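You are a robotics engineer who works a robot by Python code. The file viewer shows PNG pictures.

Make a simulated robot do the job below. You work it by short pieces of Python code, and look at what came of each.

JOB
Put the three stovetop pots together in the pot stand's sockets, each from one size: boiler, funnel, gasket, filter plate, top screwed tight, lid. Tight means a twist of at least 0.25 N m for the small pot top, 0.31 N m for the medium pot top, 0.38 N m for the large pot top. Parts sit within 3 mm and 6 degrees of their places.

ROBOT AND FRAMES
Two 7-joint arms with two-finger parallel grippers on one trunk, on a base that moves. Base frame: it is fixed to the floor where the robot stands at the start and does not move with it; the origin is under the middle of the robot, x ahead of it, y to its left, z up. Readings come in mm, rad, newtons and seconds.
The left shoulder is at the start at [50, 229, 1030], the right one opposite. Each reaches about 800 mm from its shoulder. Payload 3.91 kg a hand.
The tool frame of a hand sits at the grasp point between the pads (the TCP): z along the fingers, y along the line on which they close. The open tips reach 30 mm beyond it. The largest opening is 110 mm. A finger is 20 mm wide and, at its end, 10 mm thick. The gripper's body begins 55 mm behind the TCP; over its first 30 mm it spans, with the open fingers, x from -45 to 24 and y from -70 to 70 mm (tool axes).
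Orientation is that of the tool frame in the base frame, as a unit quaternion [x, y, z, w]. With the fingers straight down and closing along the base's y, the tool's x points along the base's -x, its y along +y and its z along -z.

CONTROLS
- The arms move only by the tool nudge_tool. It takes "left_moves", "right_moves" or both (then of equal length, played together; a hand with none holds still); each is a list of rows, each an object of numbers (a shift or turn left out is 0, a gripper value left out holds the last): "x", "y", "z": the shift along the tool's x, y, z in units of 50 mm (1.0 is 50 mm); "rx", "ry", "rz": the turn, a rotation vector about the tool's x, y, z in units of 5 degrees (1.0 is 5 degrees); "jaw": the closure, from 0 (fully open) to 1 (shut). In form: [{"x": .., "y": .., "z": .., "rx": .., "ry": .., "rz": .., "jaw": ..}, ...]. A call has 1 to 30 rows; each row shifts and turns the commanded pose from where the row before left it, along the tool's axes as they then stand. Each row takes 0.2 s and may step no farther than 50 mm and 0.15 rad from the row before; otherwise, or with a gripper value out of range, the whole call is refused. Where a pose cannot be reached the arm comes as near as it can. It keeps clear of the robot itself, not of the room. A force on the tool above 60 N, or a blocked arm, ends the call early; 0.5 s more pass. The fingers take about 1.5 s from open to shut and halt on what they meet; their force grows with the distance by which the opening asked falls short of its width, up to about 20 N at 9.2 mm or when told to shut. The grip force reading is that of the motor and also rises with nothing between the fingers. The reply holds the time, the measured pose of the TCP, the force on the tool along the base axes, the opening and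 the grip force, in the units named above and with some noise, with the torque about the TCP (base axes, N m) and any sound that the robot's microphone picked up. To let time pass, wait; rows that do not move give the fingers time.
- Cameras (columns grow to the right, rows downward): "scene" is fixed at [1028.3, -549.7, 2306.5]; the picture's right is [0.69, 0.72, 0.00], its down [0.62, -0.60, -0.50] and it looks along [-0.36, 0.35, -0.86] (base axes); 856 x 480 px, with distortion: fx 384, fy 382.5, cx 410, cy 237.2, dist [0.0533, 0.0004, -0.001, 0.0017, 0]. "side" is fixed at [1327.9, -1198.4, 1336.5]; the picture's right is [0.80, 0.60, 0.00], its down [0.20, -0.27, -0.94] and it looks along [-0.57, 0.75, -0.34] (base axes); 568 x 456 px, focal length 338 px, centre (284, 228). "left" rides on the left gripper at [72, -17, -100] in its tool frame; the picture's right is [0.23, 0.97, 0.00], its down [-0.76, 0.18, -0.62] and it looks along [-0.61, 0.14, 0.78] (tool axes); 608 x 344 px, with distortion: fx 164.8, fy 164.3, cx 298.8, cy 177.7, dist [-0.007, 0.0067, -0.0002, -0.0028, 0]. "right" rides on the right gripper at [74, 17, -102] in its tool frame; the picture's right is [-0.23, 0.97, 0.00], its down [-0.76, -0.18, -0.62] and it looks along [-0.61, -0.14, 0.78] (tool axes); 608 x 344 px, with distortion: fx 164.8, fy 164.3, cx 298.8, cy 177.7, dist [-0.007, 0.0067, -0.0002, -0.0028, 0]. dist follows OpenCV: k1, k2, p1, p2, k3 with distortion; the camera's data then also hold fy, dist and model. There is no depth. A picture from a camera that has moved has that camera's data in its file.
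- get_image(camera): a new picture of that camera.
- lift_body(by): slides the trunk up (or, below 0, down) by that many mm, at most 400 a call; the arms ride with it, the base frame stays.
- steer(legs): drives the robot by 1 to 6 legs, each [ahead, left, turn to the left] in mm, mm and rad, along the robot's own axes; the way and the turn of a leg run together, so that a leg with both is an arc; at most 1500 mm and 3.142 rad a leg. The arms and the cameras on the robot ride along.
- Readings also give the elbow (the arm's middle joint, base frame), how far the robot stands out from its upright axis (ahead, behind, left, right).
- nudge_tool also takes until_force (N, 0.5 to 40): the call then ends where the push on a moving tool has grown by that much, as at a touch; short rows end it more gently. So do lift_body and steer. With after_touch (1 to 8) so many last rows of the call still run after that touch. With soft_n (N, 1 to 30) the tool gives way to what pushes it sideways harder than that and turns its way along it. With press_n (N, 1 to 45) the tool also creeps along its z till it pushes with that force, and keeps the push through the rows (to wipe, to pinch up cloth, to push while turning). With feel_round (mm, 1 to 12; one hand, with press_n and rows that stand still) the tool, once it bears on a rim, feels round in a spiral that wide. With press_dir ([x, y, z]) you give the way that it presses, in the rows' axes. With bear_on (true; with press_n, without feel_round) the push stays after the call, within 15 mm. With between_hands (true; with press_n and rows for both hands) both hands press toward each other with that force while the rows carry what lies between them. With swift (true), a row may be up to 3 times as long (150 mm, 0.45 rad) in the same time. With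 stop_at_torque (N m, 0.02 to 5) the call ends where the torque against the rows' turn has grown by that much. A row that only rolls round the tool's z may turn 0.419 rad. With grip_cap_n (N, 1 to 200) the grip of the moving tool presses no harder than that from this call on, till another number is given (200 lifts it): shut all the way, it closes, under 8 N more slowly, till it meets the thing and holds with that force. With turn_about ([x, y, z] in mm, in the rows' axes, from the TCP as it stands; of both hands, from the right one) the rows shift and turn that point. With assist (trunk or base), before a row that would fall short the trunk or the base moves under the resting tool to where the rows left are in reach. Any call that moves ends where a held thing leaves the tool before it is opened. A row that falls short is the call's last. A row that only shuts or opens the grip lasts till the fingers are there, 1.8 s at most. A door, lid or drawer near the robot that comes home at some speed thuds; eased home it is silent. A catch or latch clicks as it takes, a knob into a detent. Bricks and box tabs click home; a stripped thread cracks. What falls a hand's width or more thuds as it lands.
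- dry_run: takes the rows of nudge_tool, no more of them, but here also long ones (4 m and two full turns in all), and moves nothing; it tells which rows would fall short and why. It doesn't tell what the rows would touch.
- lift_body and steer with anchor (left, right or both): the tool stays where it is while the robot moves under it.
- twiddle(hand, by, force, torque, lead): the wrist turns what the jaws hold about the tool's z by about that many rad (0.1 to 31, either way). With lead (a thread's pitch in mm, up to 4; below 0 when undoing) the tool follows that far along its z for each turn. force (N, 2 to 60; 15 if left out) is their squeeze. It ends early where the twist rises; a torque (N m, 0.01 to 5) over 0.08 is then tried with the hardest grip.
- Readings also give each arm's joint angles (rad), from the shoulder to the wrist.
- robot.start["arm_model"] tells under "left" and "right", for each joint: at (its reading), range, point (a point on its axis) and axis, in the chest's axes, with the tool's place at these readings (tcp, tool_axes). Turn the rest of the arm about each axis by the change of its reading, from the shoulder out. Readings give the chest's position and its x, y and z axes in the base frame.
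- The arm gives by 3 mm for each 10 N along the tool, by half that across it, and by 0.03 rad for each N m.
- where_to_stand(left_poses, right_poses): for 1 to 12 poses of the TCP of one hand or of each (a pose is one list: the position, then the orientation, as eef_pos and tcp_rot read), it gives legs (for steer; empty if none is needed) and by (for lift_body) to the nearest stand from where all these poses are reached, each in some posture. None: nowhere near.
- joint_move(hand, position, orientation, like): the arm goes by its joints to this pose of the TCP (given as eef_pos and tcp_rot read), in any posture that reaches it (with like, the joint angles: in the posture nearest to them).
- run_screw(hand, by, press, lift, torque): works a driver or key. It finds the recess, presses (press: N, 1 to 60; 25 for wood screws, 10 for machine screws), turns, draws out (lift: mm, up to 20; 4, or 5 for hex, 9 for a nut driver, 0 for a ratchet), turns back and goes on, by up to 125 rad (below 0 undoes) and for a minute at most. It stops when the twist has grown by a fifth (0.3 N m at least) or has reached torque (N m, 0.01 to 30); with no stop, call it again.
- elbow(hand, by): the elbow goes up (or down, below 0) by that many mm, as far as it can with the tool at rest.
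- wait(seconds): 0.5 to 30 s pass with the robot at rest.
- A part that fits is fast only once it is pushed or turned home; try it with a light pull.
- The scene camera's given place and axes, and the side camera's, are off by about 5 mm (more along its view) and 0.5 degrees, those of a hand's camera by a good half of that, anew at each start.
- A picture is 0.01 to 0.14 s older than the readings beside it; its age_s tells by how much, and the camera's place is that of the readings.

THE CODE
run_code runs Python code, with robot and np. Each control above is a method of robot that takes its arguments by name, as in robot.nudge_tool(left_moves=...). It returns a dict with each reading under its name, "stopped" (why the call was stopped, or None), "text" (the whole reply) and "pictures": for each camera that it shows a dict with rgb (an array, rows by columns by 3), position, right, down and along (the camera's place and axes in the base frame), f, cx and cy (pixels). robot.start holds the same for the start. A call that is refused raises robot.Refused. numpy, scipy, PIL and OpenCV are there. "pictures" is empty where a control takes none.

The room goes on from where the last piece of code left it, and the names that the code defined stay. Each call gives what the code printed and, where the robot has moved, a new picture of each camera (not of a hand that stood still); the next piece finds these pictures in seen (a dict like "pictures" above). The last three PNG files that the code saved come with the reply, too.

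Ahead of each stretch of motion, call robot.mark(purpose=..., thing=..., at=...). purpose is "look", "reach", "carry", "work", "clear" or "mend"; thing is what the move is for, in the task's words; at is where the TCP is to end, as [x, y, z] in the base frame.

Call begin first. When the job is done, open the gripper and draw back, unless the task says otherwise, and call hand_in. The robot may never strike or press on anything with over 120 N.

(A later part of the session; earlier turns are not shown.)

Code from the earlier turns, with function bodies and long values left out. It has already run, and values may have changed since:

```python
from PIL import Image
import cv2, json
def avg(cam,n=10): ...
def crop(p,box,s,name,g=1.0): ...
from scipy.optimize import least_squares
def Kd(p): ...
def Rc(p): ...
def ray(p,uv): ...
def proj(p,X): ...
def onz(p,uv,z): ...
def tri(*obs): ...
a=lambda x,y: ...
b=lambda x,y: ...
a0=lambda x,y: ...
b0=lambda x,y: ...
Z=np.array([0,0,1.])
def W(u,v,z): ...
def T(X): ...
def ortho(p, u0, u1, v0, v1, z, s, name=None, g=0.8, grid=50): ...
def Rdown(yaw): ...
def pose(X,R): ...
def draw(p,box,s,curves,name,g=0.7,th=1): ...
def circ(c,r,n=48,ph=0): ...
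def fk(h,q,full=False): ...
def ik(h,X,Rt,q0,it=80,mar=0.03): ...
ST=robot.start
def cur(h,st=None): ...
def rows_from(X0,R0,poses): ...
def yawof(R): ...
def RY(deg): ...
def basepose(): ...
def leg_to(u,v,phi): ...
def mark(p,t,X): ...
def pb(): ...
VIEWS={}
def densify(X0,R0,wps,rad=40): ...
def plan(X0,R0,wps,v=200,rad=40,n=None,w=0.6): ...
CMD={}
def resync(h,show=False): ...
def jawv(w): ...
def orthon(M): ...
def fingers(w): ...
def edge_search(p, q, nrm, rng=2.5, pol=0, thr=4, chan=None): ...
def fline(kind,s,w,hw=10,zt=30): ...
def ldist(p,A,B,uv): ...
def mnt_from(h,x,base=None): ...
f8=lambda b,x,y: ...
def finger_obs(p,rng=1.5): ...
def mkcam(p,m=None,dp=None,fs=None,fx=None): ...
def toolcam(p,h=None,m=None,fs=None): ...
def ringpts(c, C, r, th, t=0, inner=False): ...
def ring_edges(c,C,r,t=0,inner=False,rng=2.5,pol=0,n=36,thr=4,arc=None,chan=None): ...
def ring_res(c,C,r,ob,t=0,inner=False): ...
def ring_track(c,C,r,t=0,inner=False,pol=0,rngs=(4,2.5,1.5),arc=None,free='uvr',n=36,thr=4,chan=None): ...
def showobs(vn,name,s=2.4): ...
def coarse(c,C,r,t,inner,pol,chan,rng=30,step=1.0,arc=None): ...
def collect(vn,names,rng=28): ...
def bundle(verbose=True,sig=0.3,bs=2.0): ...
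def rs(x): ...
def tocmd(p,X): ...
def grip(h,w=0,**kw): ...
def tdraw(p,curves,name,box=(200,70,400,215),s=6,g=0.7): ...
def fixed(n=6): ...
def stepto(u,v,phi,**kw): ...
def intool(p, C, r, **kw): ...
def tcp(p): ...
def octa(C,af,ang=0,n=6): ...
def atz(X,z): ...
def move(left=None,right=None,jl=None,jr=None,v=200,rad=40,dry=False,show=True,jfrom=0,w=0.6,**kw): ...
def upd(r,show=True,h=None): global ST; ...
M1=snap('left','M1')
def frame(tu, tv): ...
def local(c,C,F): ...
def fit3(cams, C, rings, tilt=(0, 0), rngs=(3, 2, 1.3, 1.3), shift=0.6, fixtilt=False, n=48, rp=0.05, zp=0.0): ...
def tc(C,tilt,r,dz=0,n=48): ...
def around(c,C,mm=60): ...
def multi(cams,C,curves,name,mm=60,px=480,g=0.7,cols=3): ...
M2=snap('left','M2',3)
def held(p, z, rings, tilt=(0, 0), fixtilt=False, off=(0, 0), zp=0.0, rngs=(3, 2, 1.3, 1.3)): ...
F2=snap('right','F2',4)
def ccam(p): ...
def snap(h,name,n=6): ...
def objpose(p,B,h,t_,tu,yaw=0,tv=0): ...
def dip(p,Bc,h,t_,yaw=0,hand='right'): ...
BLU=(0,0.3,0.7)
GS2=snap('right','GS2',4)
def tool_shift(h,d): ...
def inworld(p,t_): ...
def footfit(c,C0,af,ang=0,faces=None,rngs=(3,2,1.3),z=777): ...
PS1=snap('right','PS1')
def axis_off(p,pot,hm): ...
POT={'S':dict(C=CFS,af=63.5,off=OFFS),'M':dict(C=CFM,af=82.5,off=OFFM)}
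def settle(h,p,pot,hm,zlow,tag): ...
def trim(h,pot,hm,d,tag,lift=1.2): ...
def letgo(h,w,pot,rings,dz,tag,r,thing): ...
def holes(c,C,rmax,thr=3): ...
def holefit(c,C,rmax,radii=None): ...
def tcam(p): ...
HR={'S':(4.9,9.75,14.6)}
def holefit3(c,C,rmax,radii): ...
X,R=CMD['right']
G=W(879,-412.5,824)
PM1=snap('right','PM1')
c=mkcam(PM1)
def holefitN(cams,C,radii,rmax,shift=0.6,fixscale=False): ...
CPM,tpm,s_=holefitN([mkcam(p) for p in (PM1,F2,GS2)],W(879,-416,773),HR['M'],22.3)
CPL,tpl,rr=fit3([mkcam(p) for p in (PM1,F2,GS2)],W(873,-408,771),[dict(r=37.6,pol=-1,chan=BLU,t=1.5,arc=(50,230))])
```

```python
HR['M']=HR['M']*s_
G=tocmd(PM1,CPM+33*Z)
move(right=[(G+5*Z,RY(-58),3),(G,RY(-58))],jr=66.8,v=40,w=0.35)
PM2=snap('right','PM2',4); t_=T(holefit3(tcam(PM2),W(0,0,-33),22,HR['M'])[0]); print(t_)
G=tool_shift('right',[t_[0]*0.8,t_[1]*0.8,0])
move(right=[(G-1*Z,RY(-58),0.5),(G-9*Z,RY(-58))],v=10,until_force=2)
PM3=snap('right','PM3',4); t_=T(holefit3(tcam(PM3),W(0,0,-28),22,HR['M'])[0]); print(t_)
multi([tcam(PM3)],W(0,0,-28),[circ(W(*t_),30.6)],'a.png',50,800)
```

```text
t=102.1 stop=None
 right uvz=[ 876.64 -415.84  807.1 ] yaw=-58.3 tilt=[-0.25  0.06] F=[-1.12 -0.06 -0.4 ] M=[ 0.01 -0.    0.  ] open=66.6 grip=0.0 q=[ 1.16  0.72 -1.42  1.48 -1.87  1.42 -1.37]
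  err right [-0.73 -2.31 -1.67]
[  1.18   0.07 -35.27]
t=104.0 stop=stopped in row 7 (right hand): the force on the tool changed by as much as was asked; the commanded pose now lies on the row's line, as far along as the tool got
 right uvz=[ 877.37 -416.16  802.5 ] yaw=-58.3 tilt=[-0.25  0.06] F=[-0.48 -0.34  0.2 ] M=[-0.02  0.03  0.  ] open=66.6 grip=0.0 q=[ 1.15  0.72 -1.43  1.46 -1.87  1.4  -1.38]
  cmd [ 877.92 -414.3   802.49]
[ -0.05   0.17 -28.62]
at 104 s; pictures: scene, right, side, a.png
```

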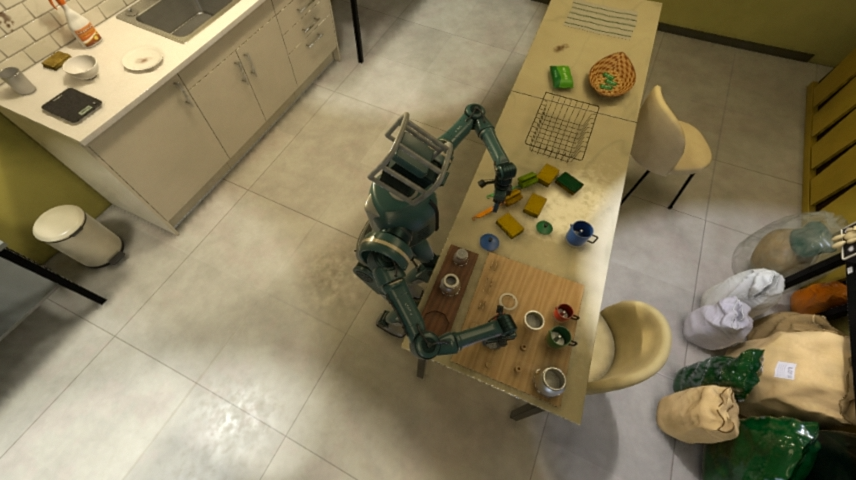

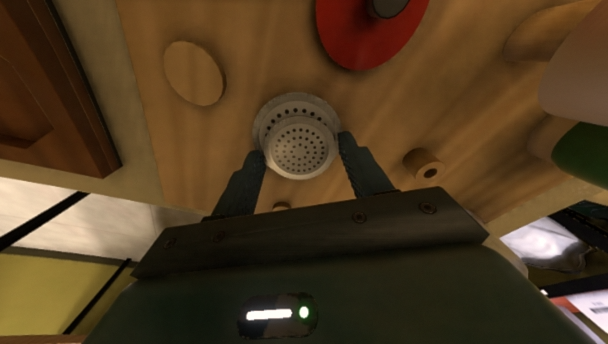

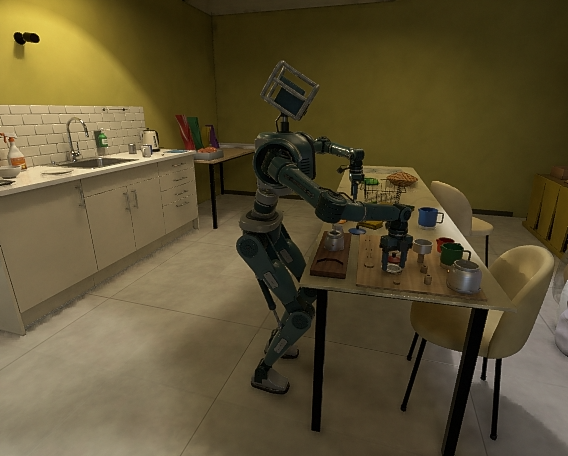

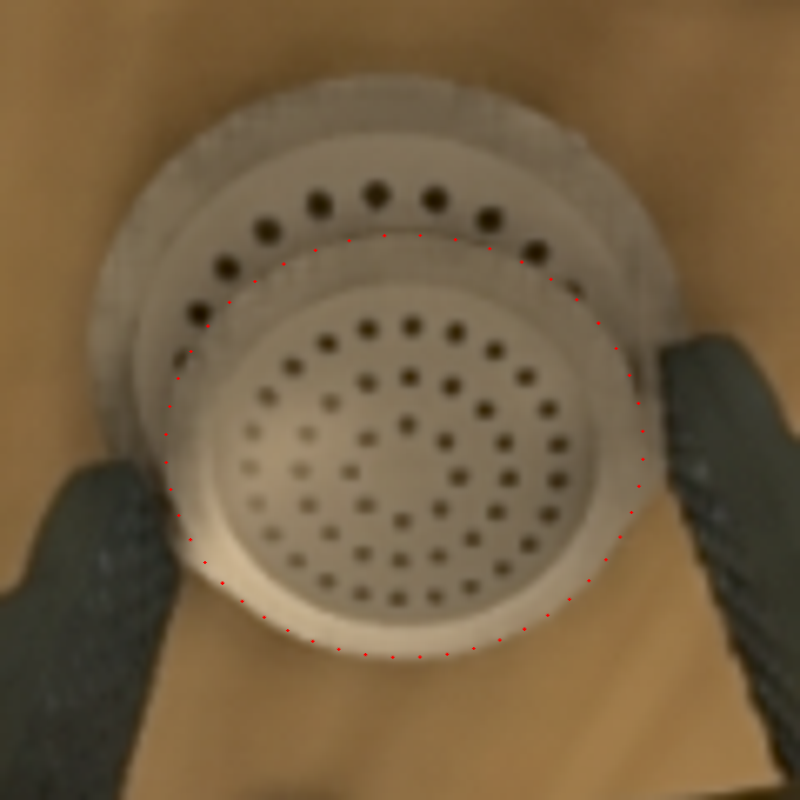

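```python
def pinch(h,n=3,f=1.5):
    z0=cur(h)[0][2]; upd(robot.nudge_tool(**{h+'_moves':[{'z':0}]*n+[{'jaw':1.0}]},press_n=f),True,h)
pinch('right')
PM4=snap('right','PM4',4); t_=T(holefit3(tcam(PM4),W(0,0,-28),22,HR['M'])[0]); print(t_)
assert 58<ST['right_opening']<62 and t_[2]>-29.2
X,R=CMD['right']; G=W(640,-262,888)
mark('carry','medium filter plate',W(642,-264,870))
move(right=[(X+W(0,0,70),R,45),(W(700,-300,900),RY(-12),50),(G+8*Z,RY(0),8),(G,RY(0))],v=180,w=0.7)
PM5=snap('right','PM5'); hp=T(holefit3(tcam(PM5),W(0,0,-28),22,HR['M'])[0]); print(hp)
POT['M']['off']=W(-0.55,-0.25,59.5)
d,f=axis_off(PM5,POT['M'],hp); print(T(d),f[1:]); Cf=f[0]+POT['M']['off']
multi([mkcam(PM5)],Cf,[circ(Cf+2.5*Z,30.7),circ(Cf+2.5*Z,21.9),circ(inworld(PM5,hp),30.6),octa(f[0],82.5,f[1])],'b.png',62,800,0.6)
```

```text
t=105.5 stop=None
 right uvz=[ 877.32 -416.03  802.5 ] yaw=-58.3 tilt=[-0.09  0.08] F=[-0.55  0.24  1.8 ] M=[0.   0.   0.03] open=59.7 grip=20.0 q=[ 1.15  0.72 -1.43  1.47 -1.87  1.4  -1.38]
[ -0.23  -0.22 -28.63]
t=108.3 stop=None
 right uvz=[ 641.1  -265.57  888.  ] yaw=-0.2 tilt=[0.02 0.11] F=[-0.34 -0.29  0.1 ] M=[-0.   -0.05  0.  ] open=59.7 grip=19.6 q=[ 1.21  0.56 -1.52  2.35 -1.89  1.68 -1.37]
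  err right [ 1.1  -3.57  0.  ]
[ -0.21  -0.22 -28.65]
[  1.65   0.75 -23.67] (np.float64(-0.8995788254649002), 27, 0.09671826125590105)
at 108 s; pictures: scene, right, side, b.png
```

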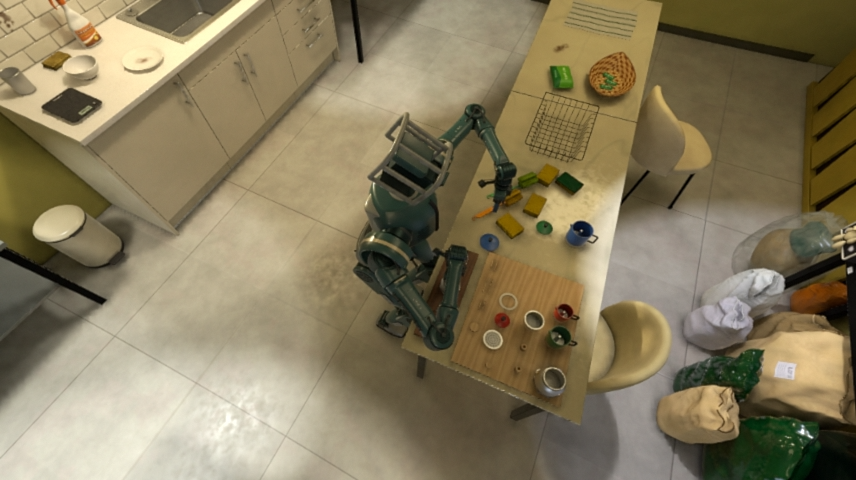

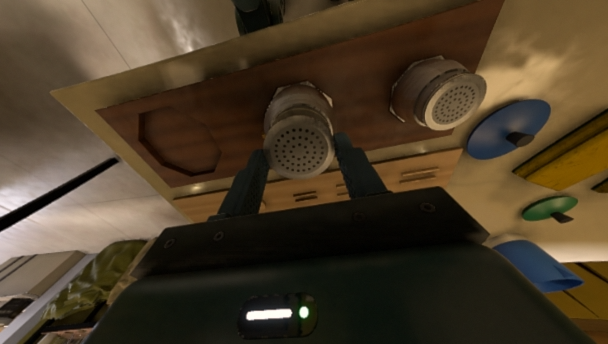

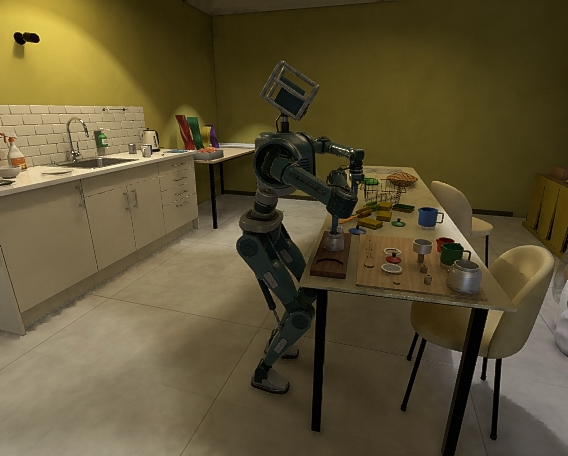

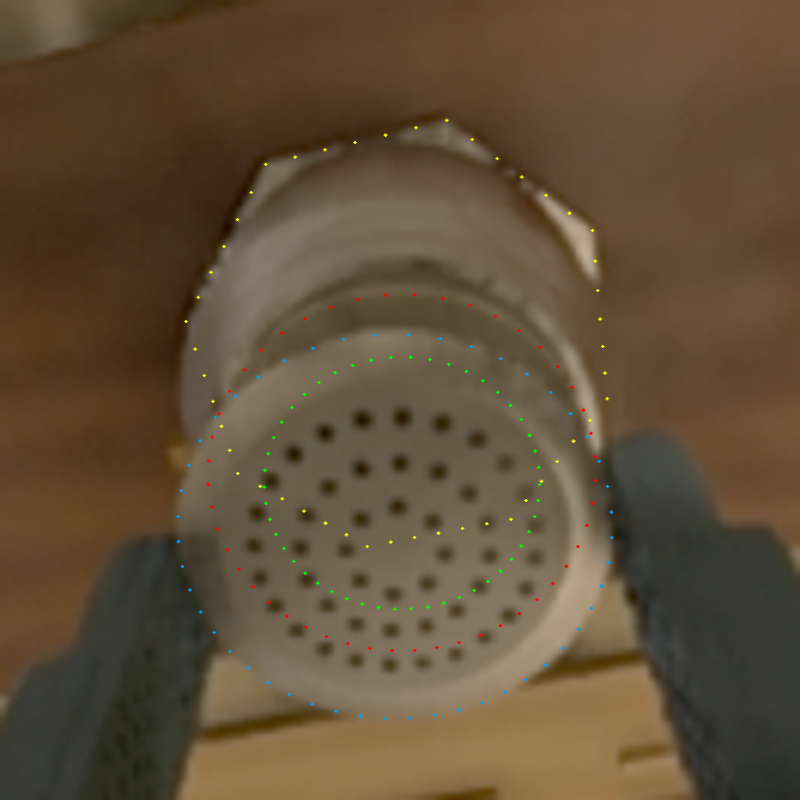

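```python
d=settle('right',PM5,POT['M'],hp,872.5,'PM6')
if np.hypot(*d[:2])>0.75: d=trim('right',POT['M'],hp,d,'PM6c',1.0)
def letgo_plate(h,w,k,tag,thing,rmax):
    mark('clear',thing,CMD[h][0]+25*Z); grip(h,w); pot=POT[k]
    q=snap(h,tag,6); c=mkcam(q); f=footfit(c,pot['C'],pot['af']); Cf=f[0]+pot['off']
    C,tl,_=holefitN([c],Cf+4.5*Z,HR[k],rmax,fixscale=True); print('plate - axis',T(C-Cf)); r=rmax+8.5
    multi([c],Cf-12*Z,[circ(Cf,r),tc(C,tl,r)],'b.png',r*1.9,800,0.6); return C
if np.hypot(*d[:2])<0.75: letgo_plate('right',72,'M','PM7','medium filter plate',22)
```

```text
off [  1.65   0.75 -23.67] (np.float64(-0.8995788254649002), 27, 0.09671826125590105)
off [ 0.41 -1.6  -7.4 ] (np.float64(-0.8918805901102984), 27, 0.12058181520066183)
t=110.6 stop=stopped in row 3 (right hand): the force on the tool changed by as much as was asked; the commanded pose now lies on the row's line, as far along as the tool got
 right uvz=[ 642.86 -263.29  871.  ] yaw=-0.2 tilt=[0.02 0.11] F=[-0.56  1.23 -0.2 ] M=[ 0.02 -0.02  0.  ] open=59.7 grip=19.6 q=[ 1.18  0.56 -1.56  2.32 -1.94  1.65 -1.39]
  cmd [ 641.94 -262.36  870.35]
off [ 0.01  0.26 -6.37] (np.float64(-0.6028845334868997), 25, 0.14216241037585972)
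t=111.1 stop=None
 right uvz=[ 642.95 -263.33  870.9 ] yaw=-0.2 tilt=[0.02 0.11] F=[-0.1   0.26  0.4 ] M=[ 0.02 -0.03 -0.02] open=71.5 grip=0.0 q=[ 1.18  0.56 -1.56  2.32 -1.94  1.65 -1.39]
holes C [ 642.75 -263.86  840.98] tilt [-0.16 -0.07] scale 1.0000 sd [0.15 0.04 0.28 0.32 0.32 0.  ] [48] 5.6
plate - axis [ 0.02 -0.21  4.48]
at 111 s; pictures: scene, right, side, b.png
```

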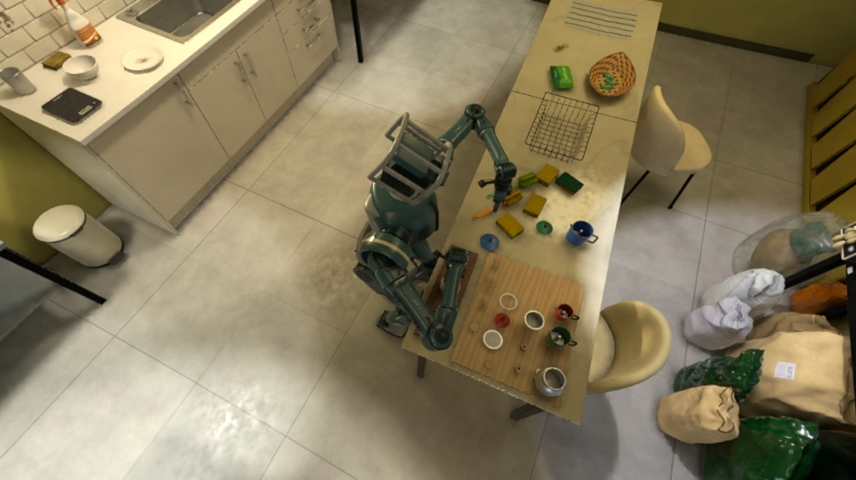

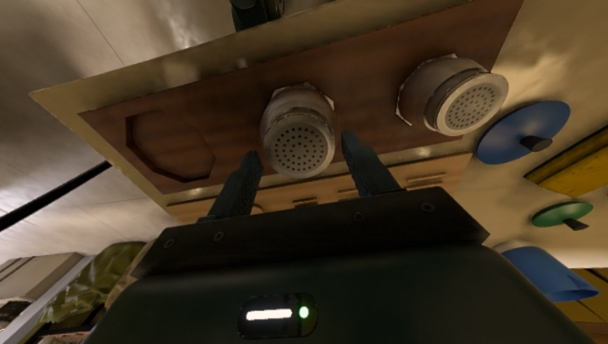

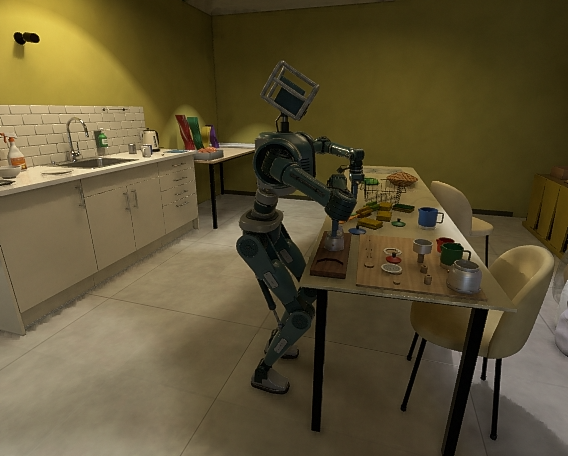

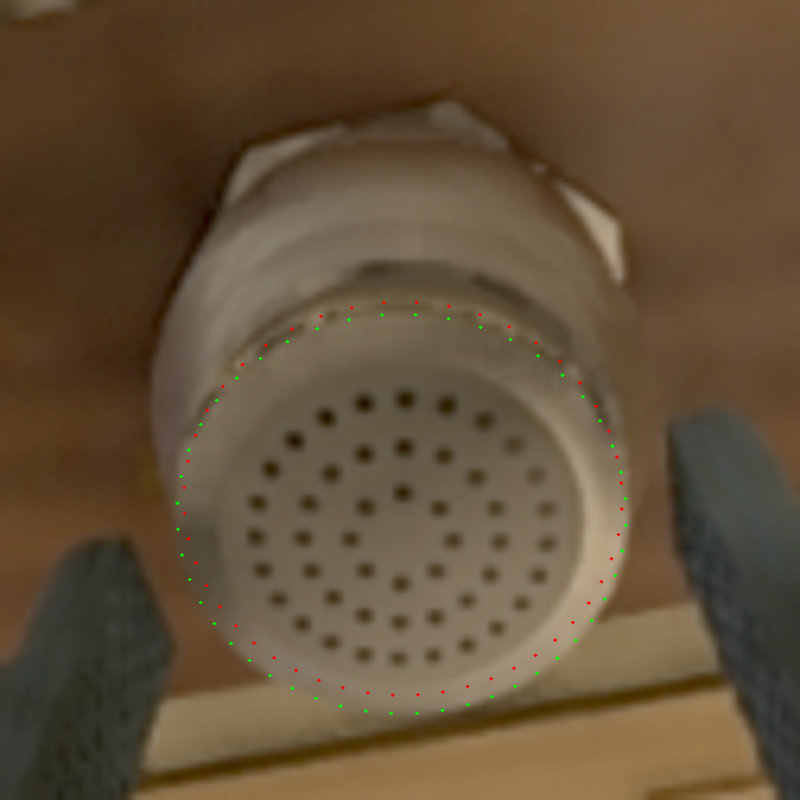

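```python
S2,D2=fixed(4)
c0,hd=basepose(); A=np.array(ST['chest axes']).T
def body(x,y,z): return atz(c0,0)+A@np.array([x,y,0])+z*Z
cs=[np.array([body(x,y,z) for x in range(-200,301,25) for z in (750,)]) for y in (-200,-130)]+[np.array([body(x,-200,z) for z in range(400,1000,10)]) for x in (0,100)]
draw(mkcam(D2),(210,170,350,400),5,cs,'a.png',0.55)
TOP={'S':(W(1097.3,-208.9,827.8),31),'M':(W(1096,-319,842.5),38),'L':(W(1088,184,848),45)}
ims=[]
for k,vs in (('S',['M1','M2','L1']),('M',['FM1','FM2','M2']),('L',['L7','L5','R1'])):
    C,r=TOP[k]; row=[]
    for v_ in vs:
        c=mkcam(VIEWS[v_]); bx=around(c,C-30*Z,r*1.9); row.append(cv2.resize(draw(c,bx,450/(bx[2]-bx[0]),[circ(C,r)],None,0.6),(450,450)))
    ims.append(np.hstack(row))
Image.fromarray(np.vstack(ims)).save('b.png')
Image.fromarray(np.hstack([ortho(mkcam(S2),1030,1200,v_-85,v_+85,z_,3,None,0.7,20) for v_,z_ in ((184,848),(-209,828),(-319,842.5))])).save('c.png')
```

```text
at 111 s; pictures: a.png, b.png, c.png
```

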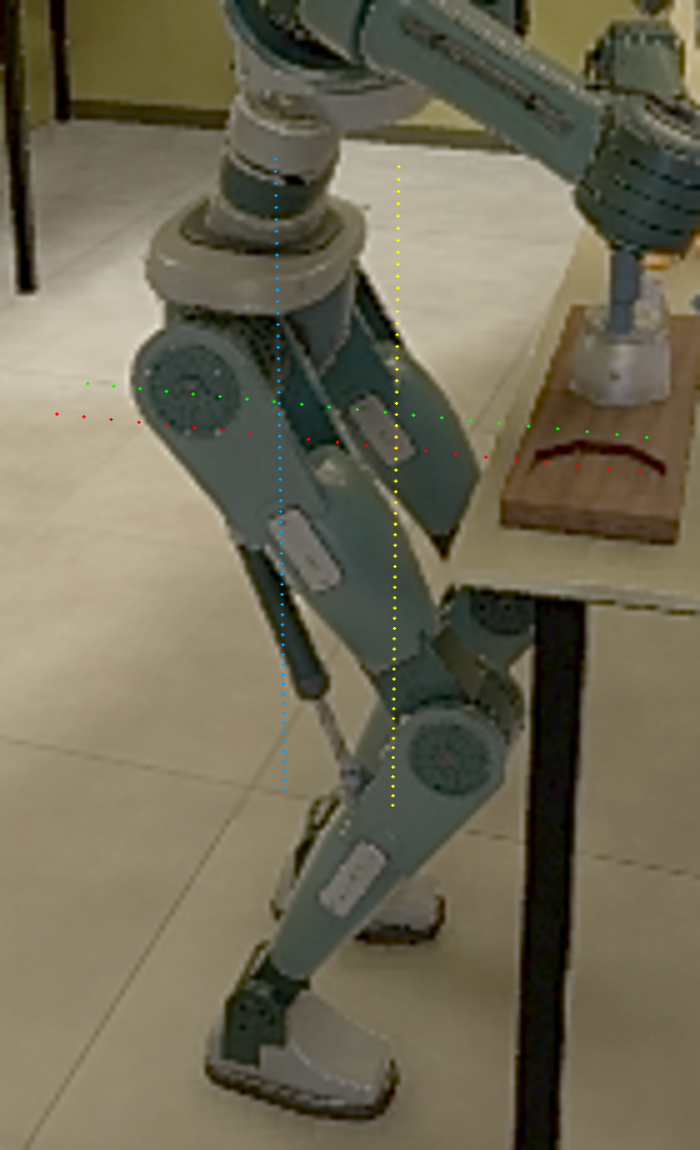

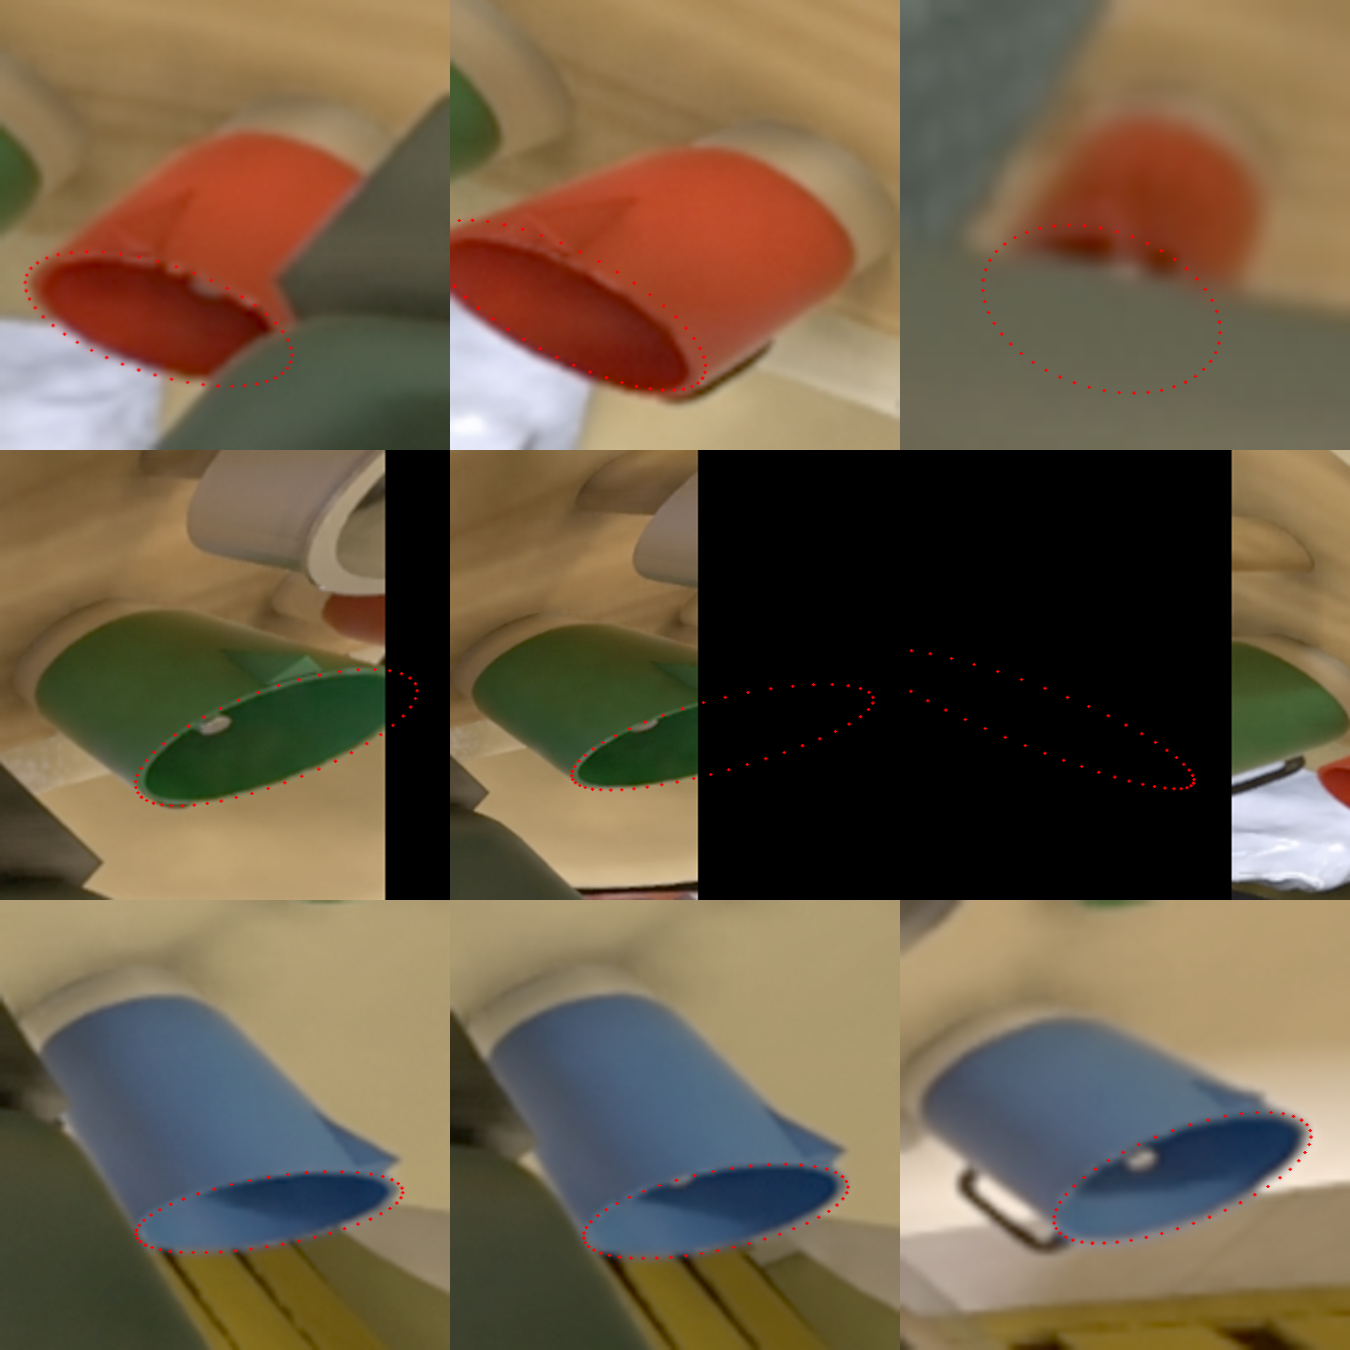

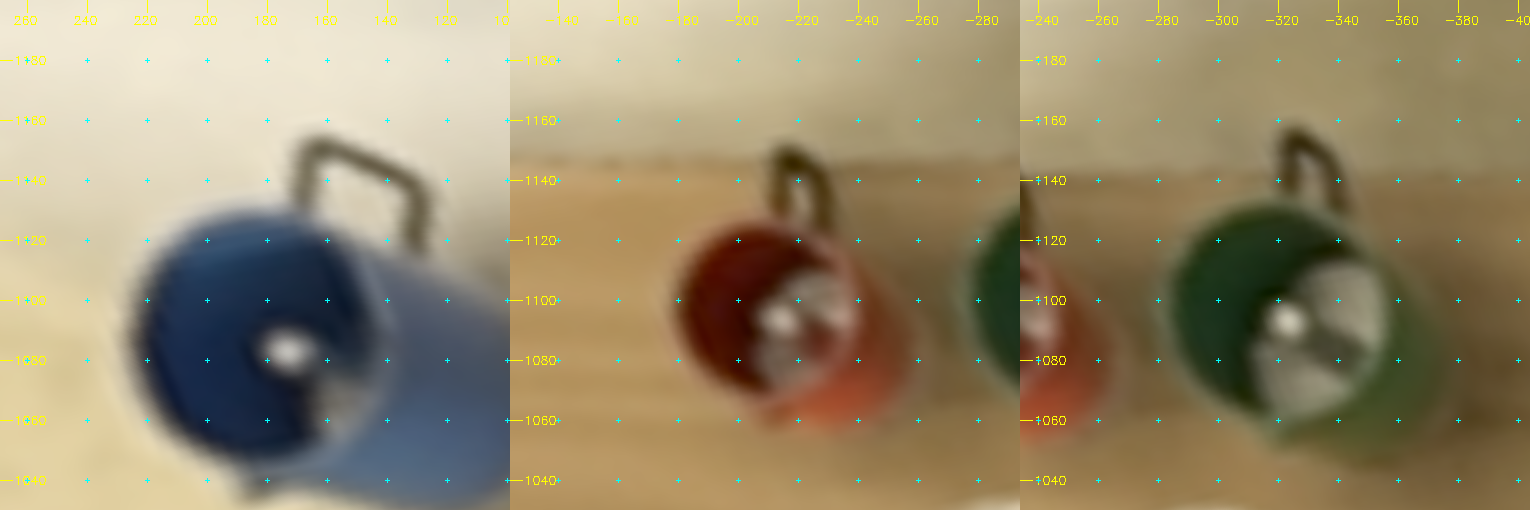

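```python
X,R=CMD['right']
mark('reach','small pot top',W(1097,-209,875))
move(right=[(X+45*Z,R,30),(W(800,-470,925),RY(-30))],jr=82,jfrom=2,v=220)
stepto(375,-232,35)
```

```text
t=113.4 stop=None
 right uvz=[ 799.31 -472.2   922.4 ] yaw=-30.3 tilt=[-0.31 -0.1 ] F=[-0.11  0.49 -0.2 ] M=[ 0.04 -0.04 -0.04] open=81.8 grip=0.1 q=[ 1.28  1.08 -1.32  1.92 -1.7   1.61 -1.8 ]
  err right [-0.69 -2.2  -2.6 ]
t=119.6 stop=stopped in leg 1: the robot was blocked (the scanner: something stands in the base's way); the commanded pose is now the measured one
 left uvz=[493.47 211.31 932.5 ] yaw=41.1 tilt=[0.1  0.13] F=[ 0.25  0.33 -0.7 ] M=[ 0.02  0.01 -0.02] open=72.4 grip=0.0 q=[ 1.49  1.41 -1.57  2.28 -1.64  1.51 -2.09]
 right uvz=[ 888.11 -255.2   923.9 ] yaw=0.5 tilt=[-0.14 -0.09] F=[ 0.85 -0.05  0.  ] M=[0.   0.01 0.  ] open=81.8 grip=0.0 q=[ 1.28  1.08 -1.32  1.92 -1.7   1.61 -1.79]
 stops so far: 1
base [ 373.8  -228.46 1147.8 ] 31.289356773532862
  err left [-0.43  1.45 -3.1 ] 0.17
  err right [ 0.18 -1.66 -1.7 ] -0.39
at 120 s; pictures: scene, right, left, side
```

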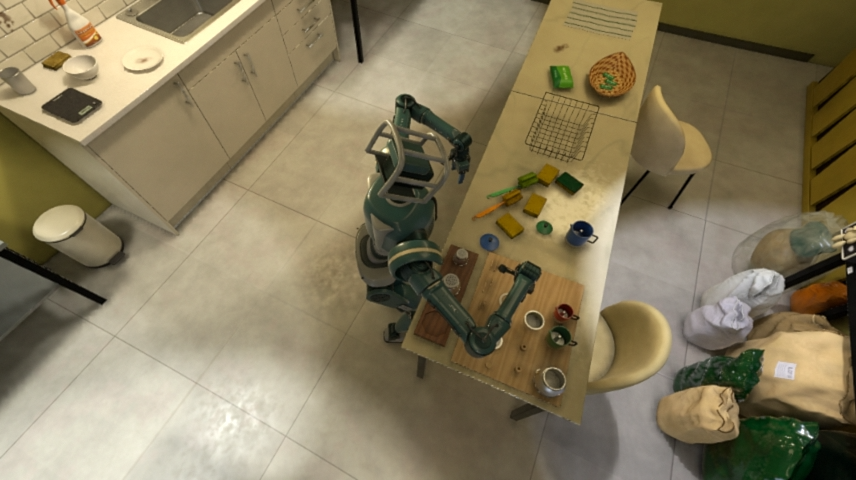

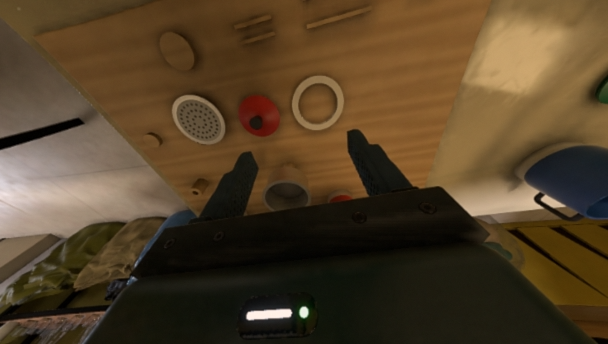

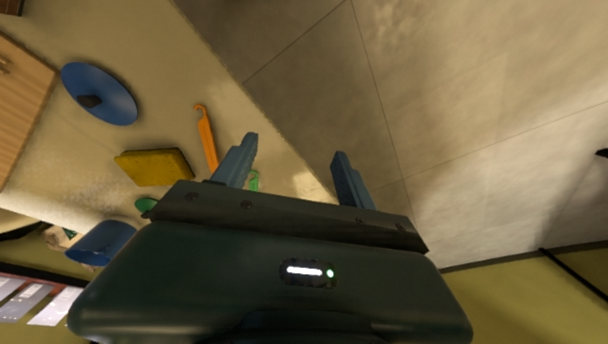

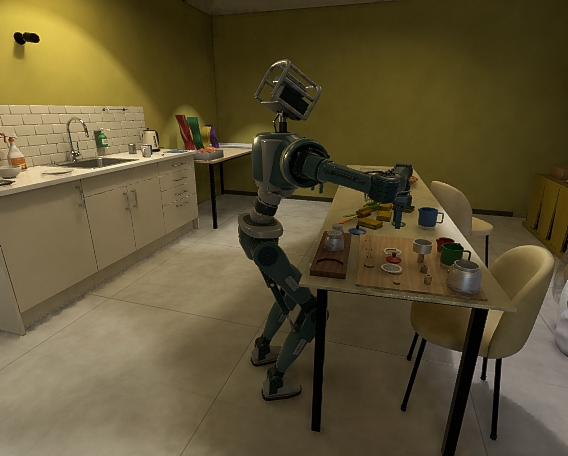

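```python
for h in ('left','right'):
    X,R=cur(h); x,Rf=fk(h,ST[h+'_joint angles']); Xm=np.array(ST['chest axes']).T@x+ST['chest position']
    CMD[h]=((X+Xm)/2,R)
C=TOP['S'][0]
for z in (872,836,830):
    for yaw in (-5,):
        move(right=[(atz(C,885),RY(yaw),10),(atz(C,z),RY(yaw))],dry=True)
def q_at(h,X,R,q0=None):
    A=np.array(ST['chest axes']).T; q,e=ik(h,A.T@(X-ST['chest position']),A.T@R.as_matrix(),ST[h+'_joint angles'] if q0 is None else q0,200,0.0); return q,e
print(q_at('right',atz(C,832),RY(-5)))
```

```text
DRY 8 every row is in reach
DRY 9 every row is in reach
DRY 9 every row is in reach
(array([ 1.32,  0.39, -1.35,  0.37, -1.77,  1.4 , -2.54]), np.float64(0.0007717143067082297))
at 120 s; pictures: scene, side
```

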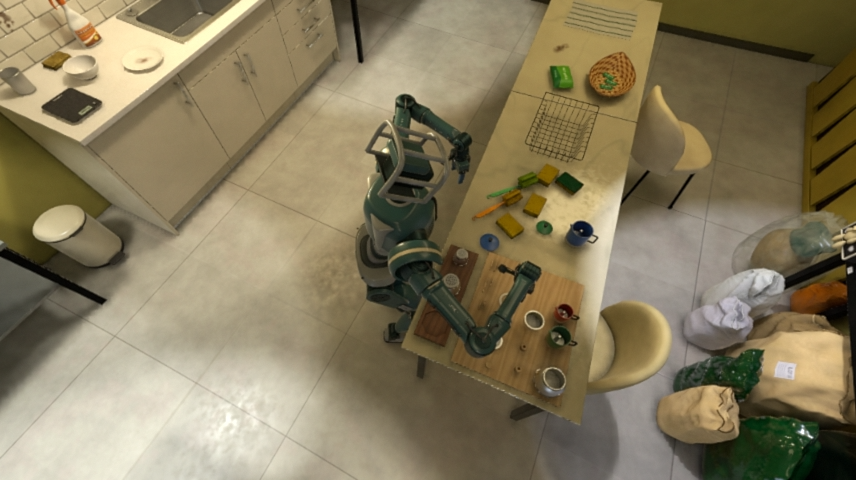

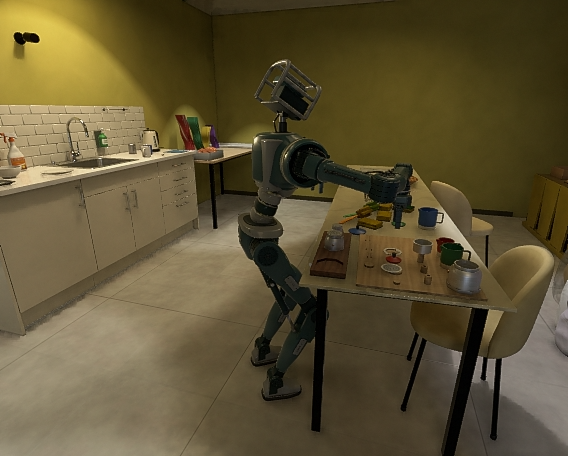

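```python
move(right=[(W(1085,-212,893),RY(-4),20),(atz(C,874),RY(-4))],jr=76,v=180)
TS1=snap('right','TS1'); c=mkcam(TS1)
multi([c],C-15*Z,[circ(C,30),circ(C,28)],'a.png',55,900)
```

```text
t=121.7 stop=None
 right uvz=[1096.15 -207.39  874.2 ] yaw=-4.0 tilt=[-0.2   0.17] F=[-0.64  0.28  0.4 ] M=[-0.03  0.    0.  ] open=75.8 grip=0.1 q=[ 1.37  0.47 -1.34  0.53 -1.78  1.49 -2.48]
 stops so far: 1
  err right [-1.15  1.51  0.2 ]
at 122 s; pictures: scene, right, side, a.png
```

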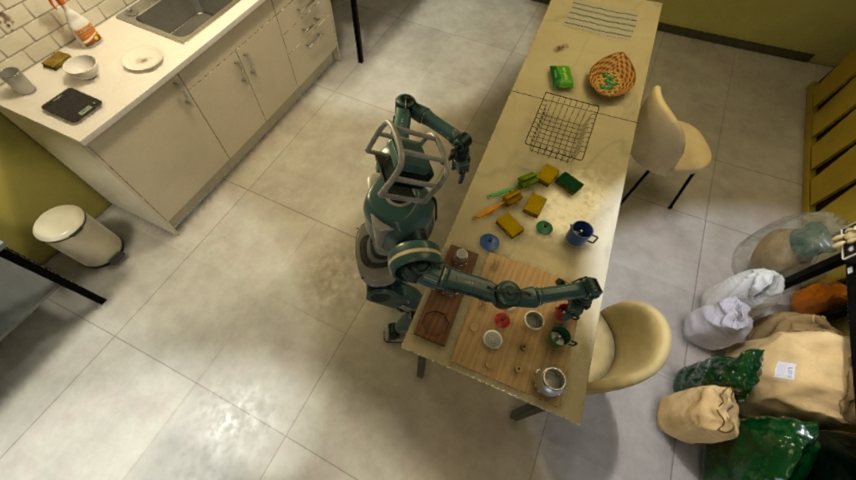

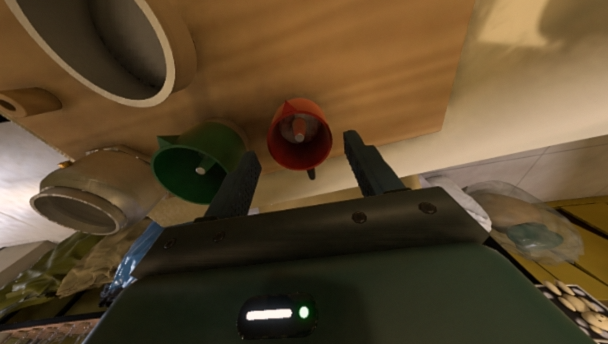

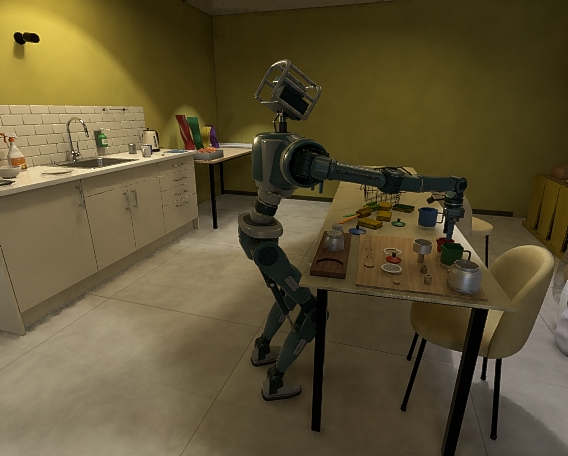

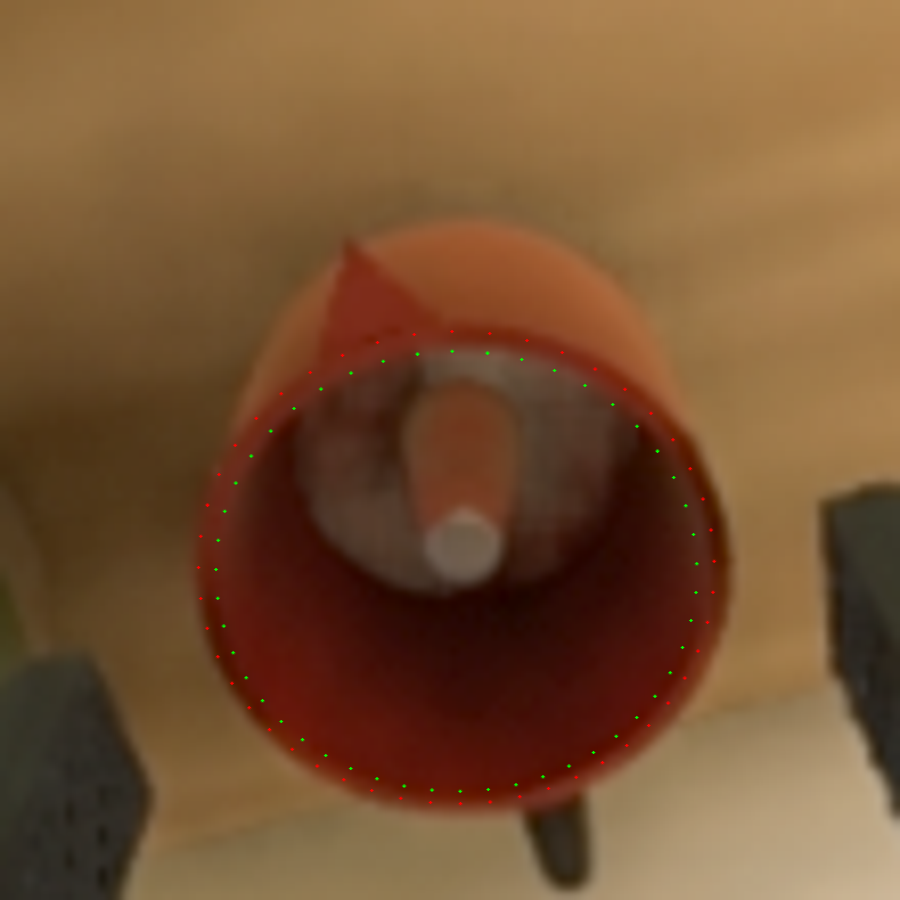

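```python
GR_=(0,1,0)
Ct,tl,rr=fit3([c,mkcam(M2),mkcam(M1)],C,[dict(r=30.8,pol=1,chan=GR_,views=[0]),dict(r=28.5,pol=1,inner=True,chan=(1,0,0),views=[1,2])],fixtilt=True)
TS_R=[dict(r=rr[0],pol=1,chan=GR_,rp=5)]
G=tocmd(TS1,Ct+4*Z); mark('reach','small pot top',G)
move(right=[(G+32*Z,RY(-4),8),(G,RY(-4))],jr=72,v=70,until_force=4)
TS2=snap('right','TS2',4); t_,_,_,ct=held(TS2,4,TS_R,fixtilt=True)
if np.hypot(*t_[:2])<2.2 and not ST['stopped']:
    grip('right',0); TS3=snap('right','TS3',4); t_,tl,_,ct=held(TS3,4,TS_R,fixtilt=True)
multi([ct],W(0,0,-15),[circ(W(*t_),rr[0]),circ(W(*t_)-50*Z,rr[0]),circ(W(*t_)-68*Z,28)],'a.png',55,800)
```

```text
C [1096.84 -207.95  829.94] tilt [0. 0.] r [30.72 29.21] sd [0.32 0.11 0.57 0.01 0.01 0.15 0.15] [(0, 0, 41, 0.07), (1, 1, 47, 0.18), (2, 1, 35, 0.33)]
t=123.9 stop=None
 right uvz=[1099.23 -208.84  829.6 ] yaw=-3.9 tilt=[-0.2   0.17] F=[-1.11  0.7   0.1 ] M=[-0.03 -0.01 -0.02] open=71.6 grip=0.1 q=[ 1.32  0.37 -1.34  0.32 -1.77  1.4  -2.59]
 stops so far: 1
  err right [ 1.22  0.08 -2.87]
C [-1.44  0.42 -3.14] tilt [-0.  0.] r [30.72] sd [0.48 0.15 0.7  0.01 0.01 0.2 ] [(0, 0, 36, 0.1)]
t=124.8 stop=None
 right uvz=[1099.32 -208.88  829.8 ] yaw=-3.9 tilt=[-0.2   0.17] F=[ 0.27 -0.12  0.4 ] M=[0.02 0.02 0.02] open=61.6 grip=19.8 q=[ 1.32  0.36 -1.34  0.32 -1.77  1.4  -2.59]
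 stops so far: 1
C [-1.72 -0.09 -3.06] tilt [-0.  0.] r [30.72] sd [0.48 0.15 0.7  0.01 0.01 0.2 ] [(0, 0, 35, 0.1)]
at 125 s; pictures: scene, right, side, a.png
```

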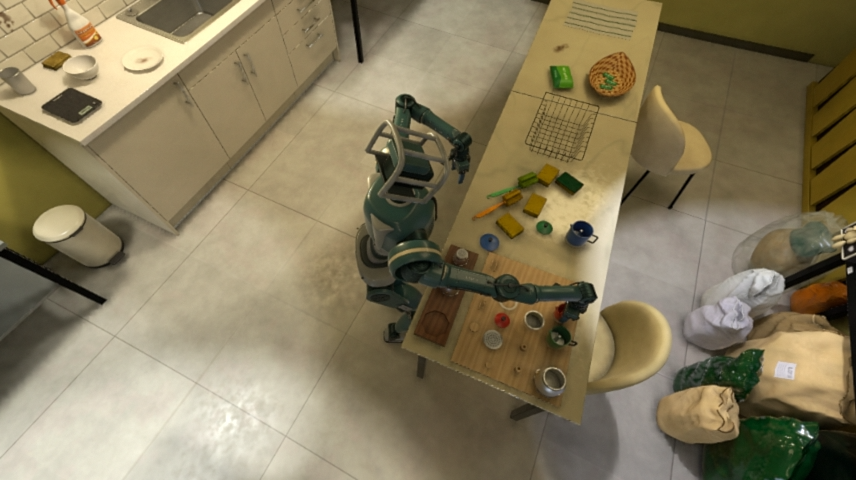

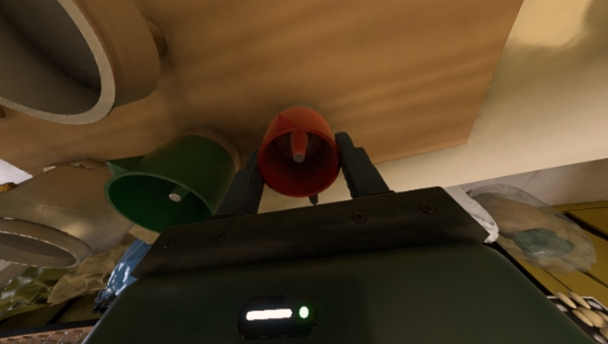

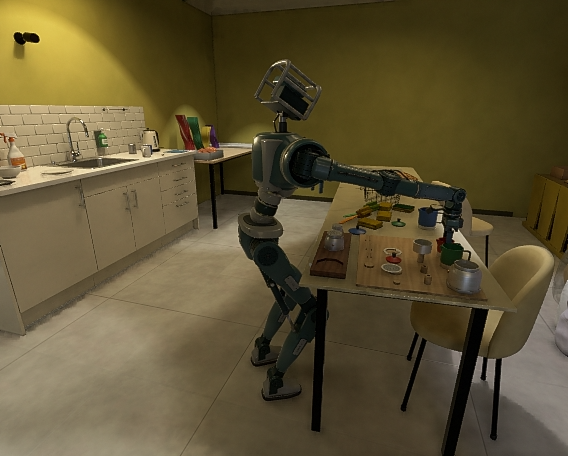

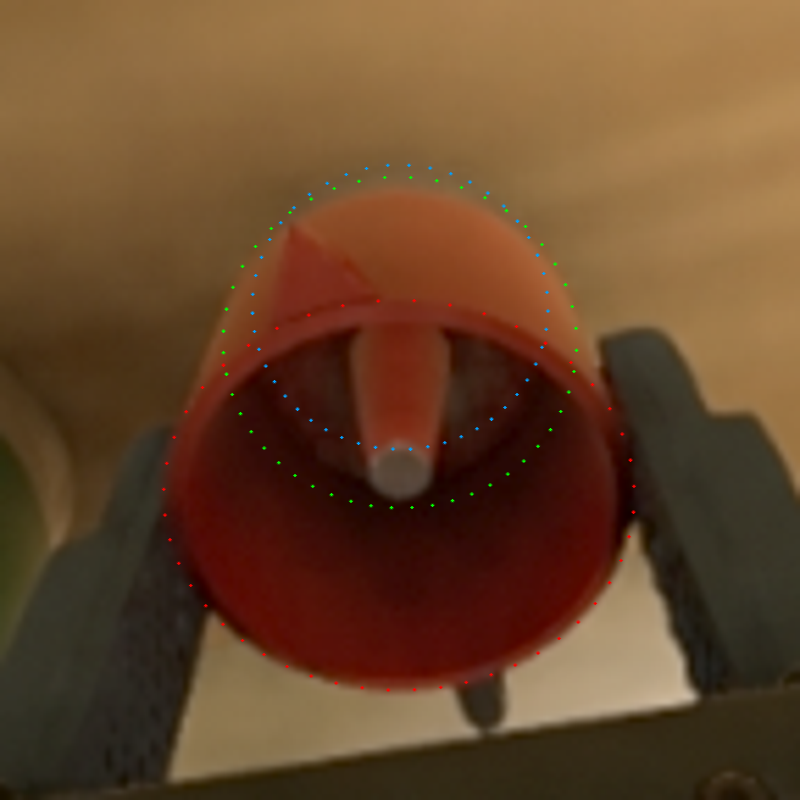

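```python
TS_R=[dict(r=31.0,pol=1,chan=GR_,rp=10)]; hTS,_,_,_=held(TS3,4,TS_R,fixtilt=True)
X,R=CMD['right']
def carry_top(yaw,Gx):
    return [(X+W(-6,4,70),RY(-2),40),(W(850,-150,938),RY(yaw*0.45),120),(Gx+16*Z,RY(yaw),14),(Gx,RY(yaw))]
G=W(642.5,-121,911.5)
for yaw in (105,115,125,135):
    ps=plan(X,R,carry_top(yaw,G),250,w=0.7); ps=ps[1::2]+[ps[-1]]+[(G-28*Z,RY(yaw-a_)) for a_ in range(30,361,30)]
    print(yaw,len(ps)-12,robot.dry_run(right_moves=rows_from(X,R,ps))['text'])
```

```text
C [-1.1  -0.24 -3.98] tilt [-0.  0.] r [31.] sd [0.29 0.14 0.42 0.01 0.01 0.1 ] [(0, 0, 35, 0.1)]
105 9 right hand would fall short: row 21 (row 21: joint 6, 7 at its end (1 is at the shoulder); short by 2.0 mm and 0.419 rad; another posture of the arm reaches the last pose; with assist the robot looks for a place from which the rows are in reach)
115 10 right hand would fall short: row 22 (row 22: joint 6, 7 at its end (1 is at the shoulder); short by 1.0 mm and 0.262 rad; another posture of the arm reaches the last pose; with assist the robot looks for a place from which the rows are in reach)
125 11 every row is in reach
135 11 right hand would fall short: row 9, 10, 11 (row 9: joint 7 at its end (1 is at the shoulder); short by 15.0 mm and 0.105 rad; another posture of the arm reaches the last pose; with assist the robot looks for a place from which the rows are in reach)
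at 125 s; pictures: scene, side
```

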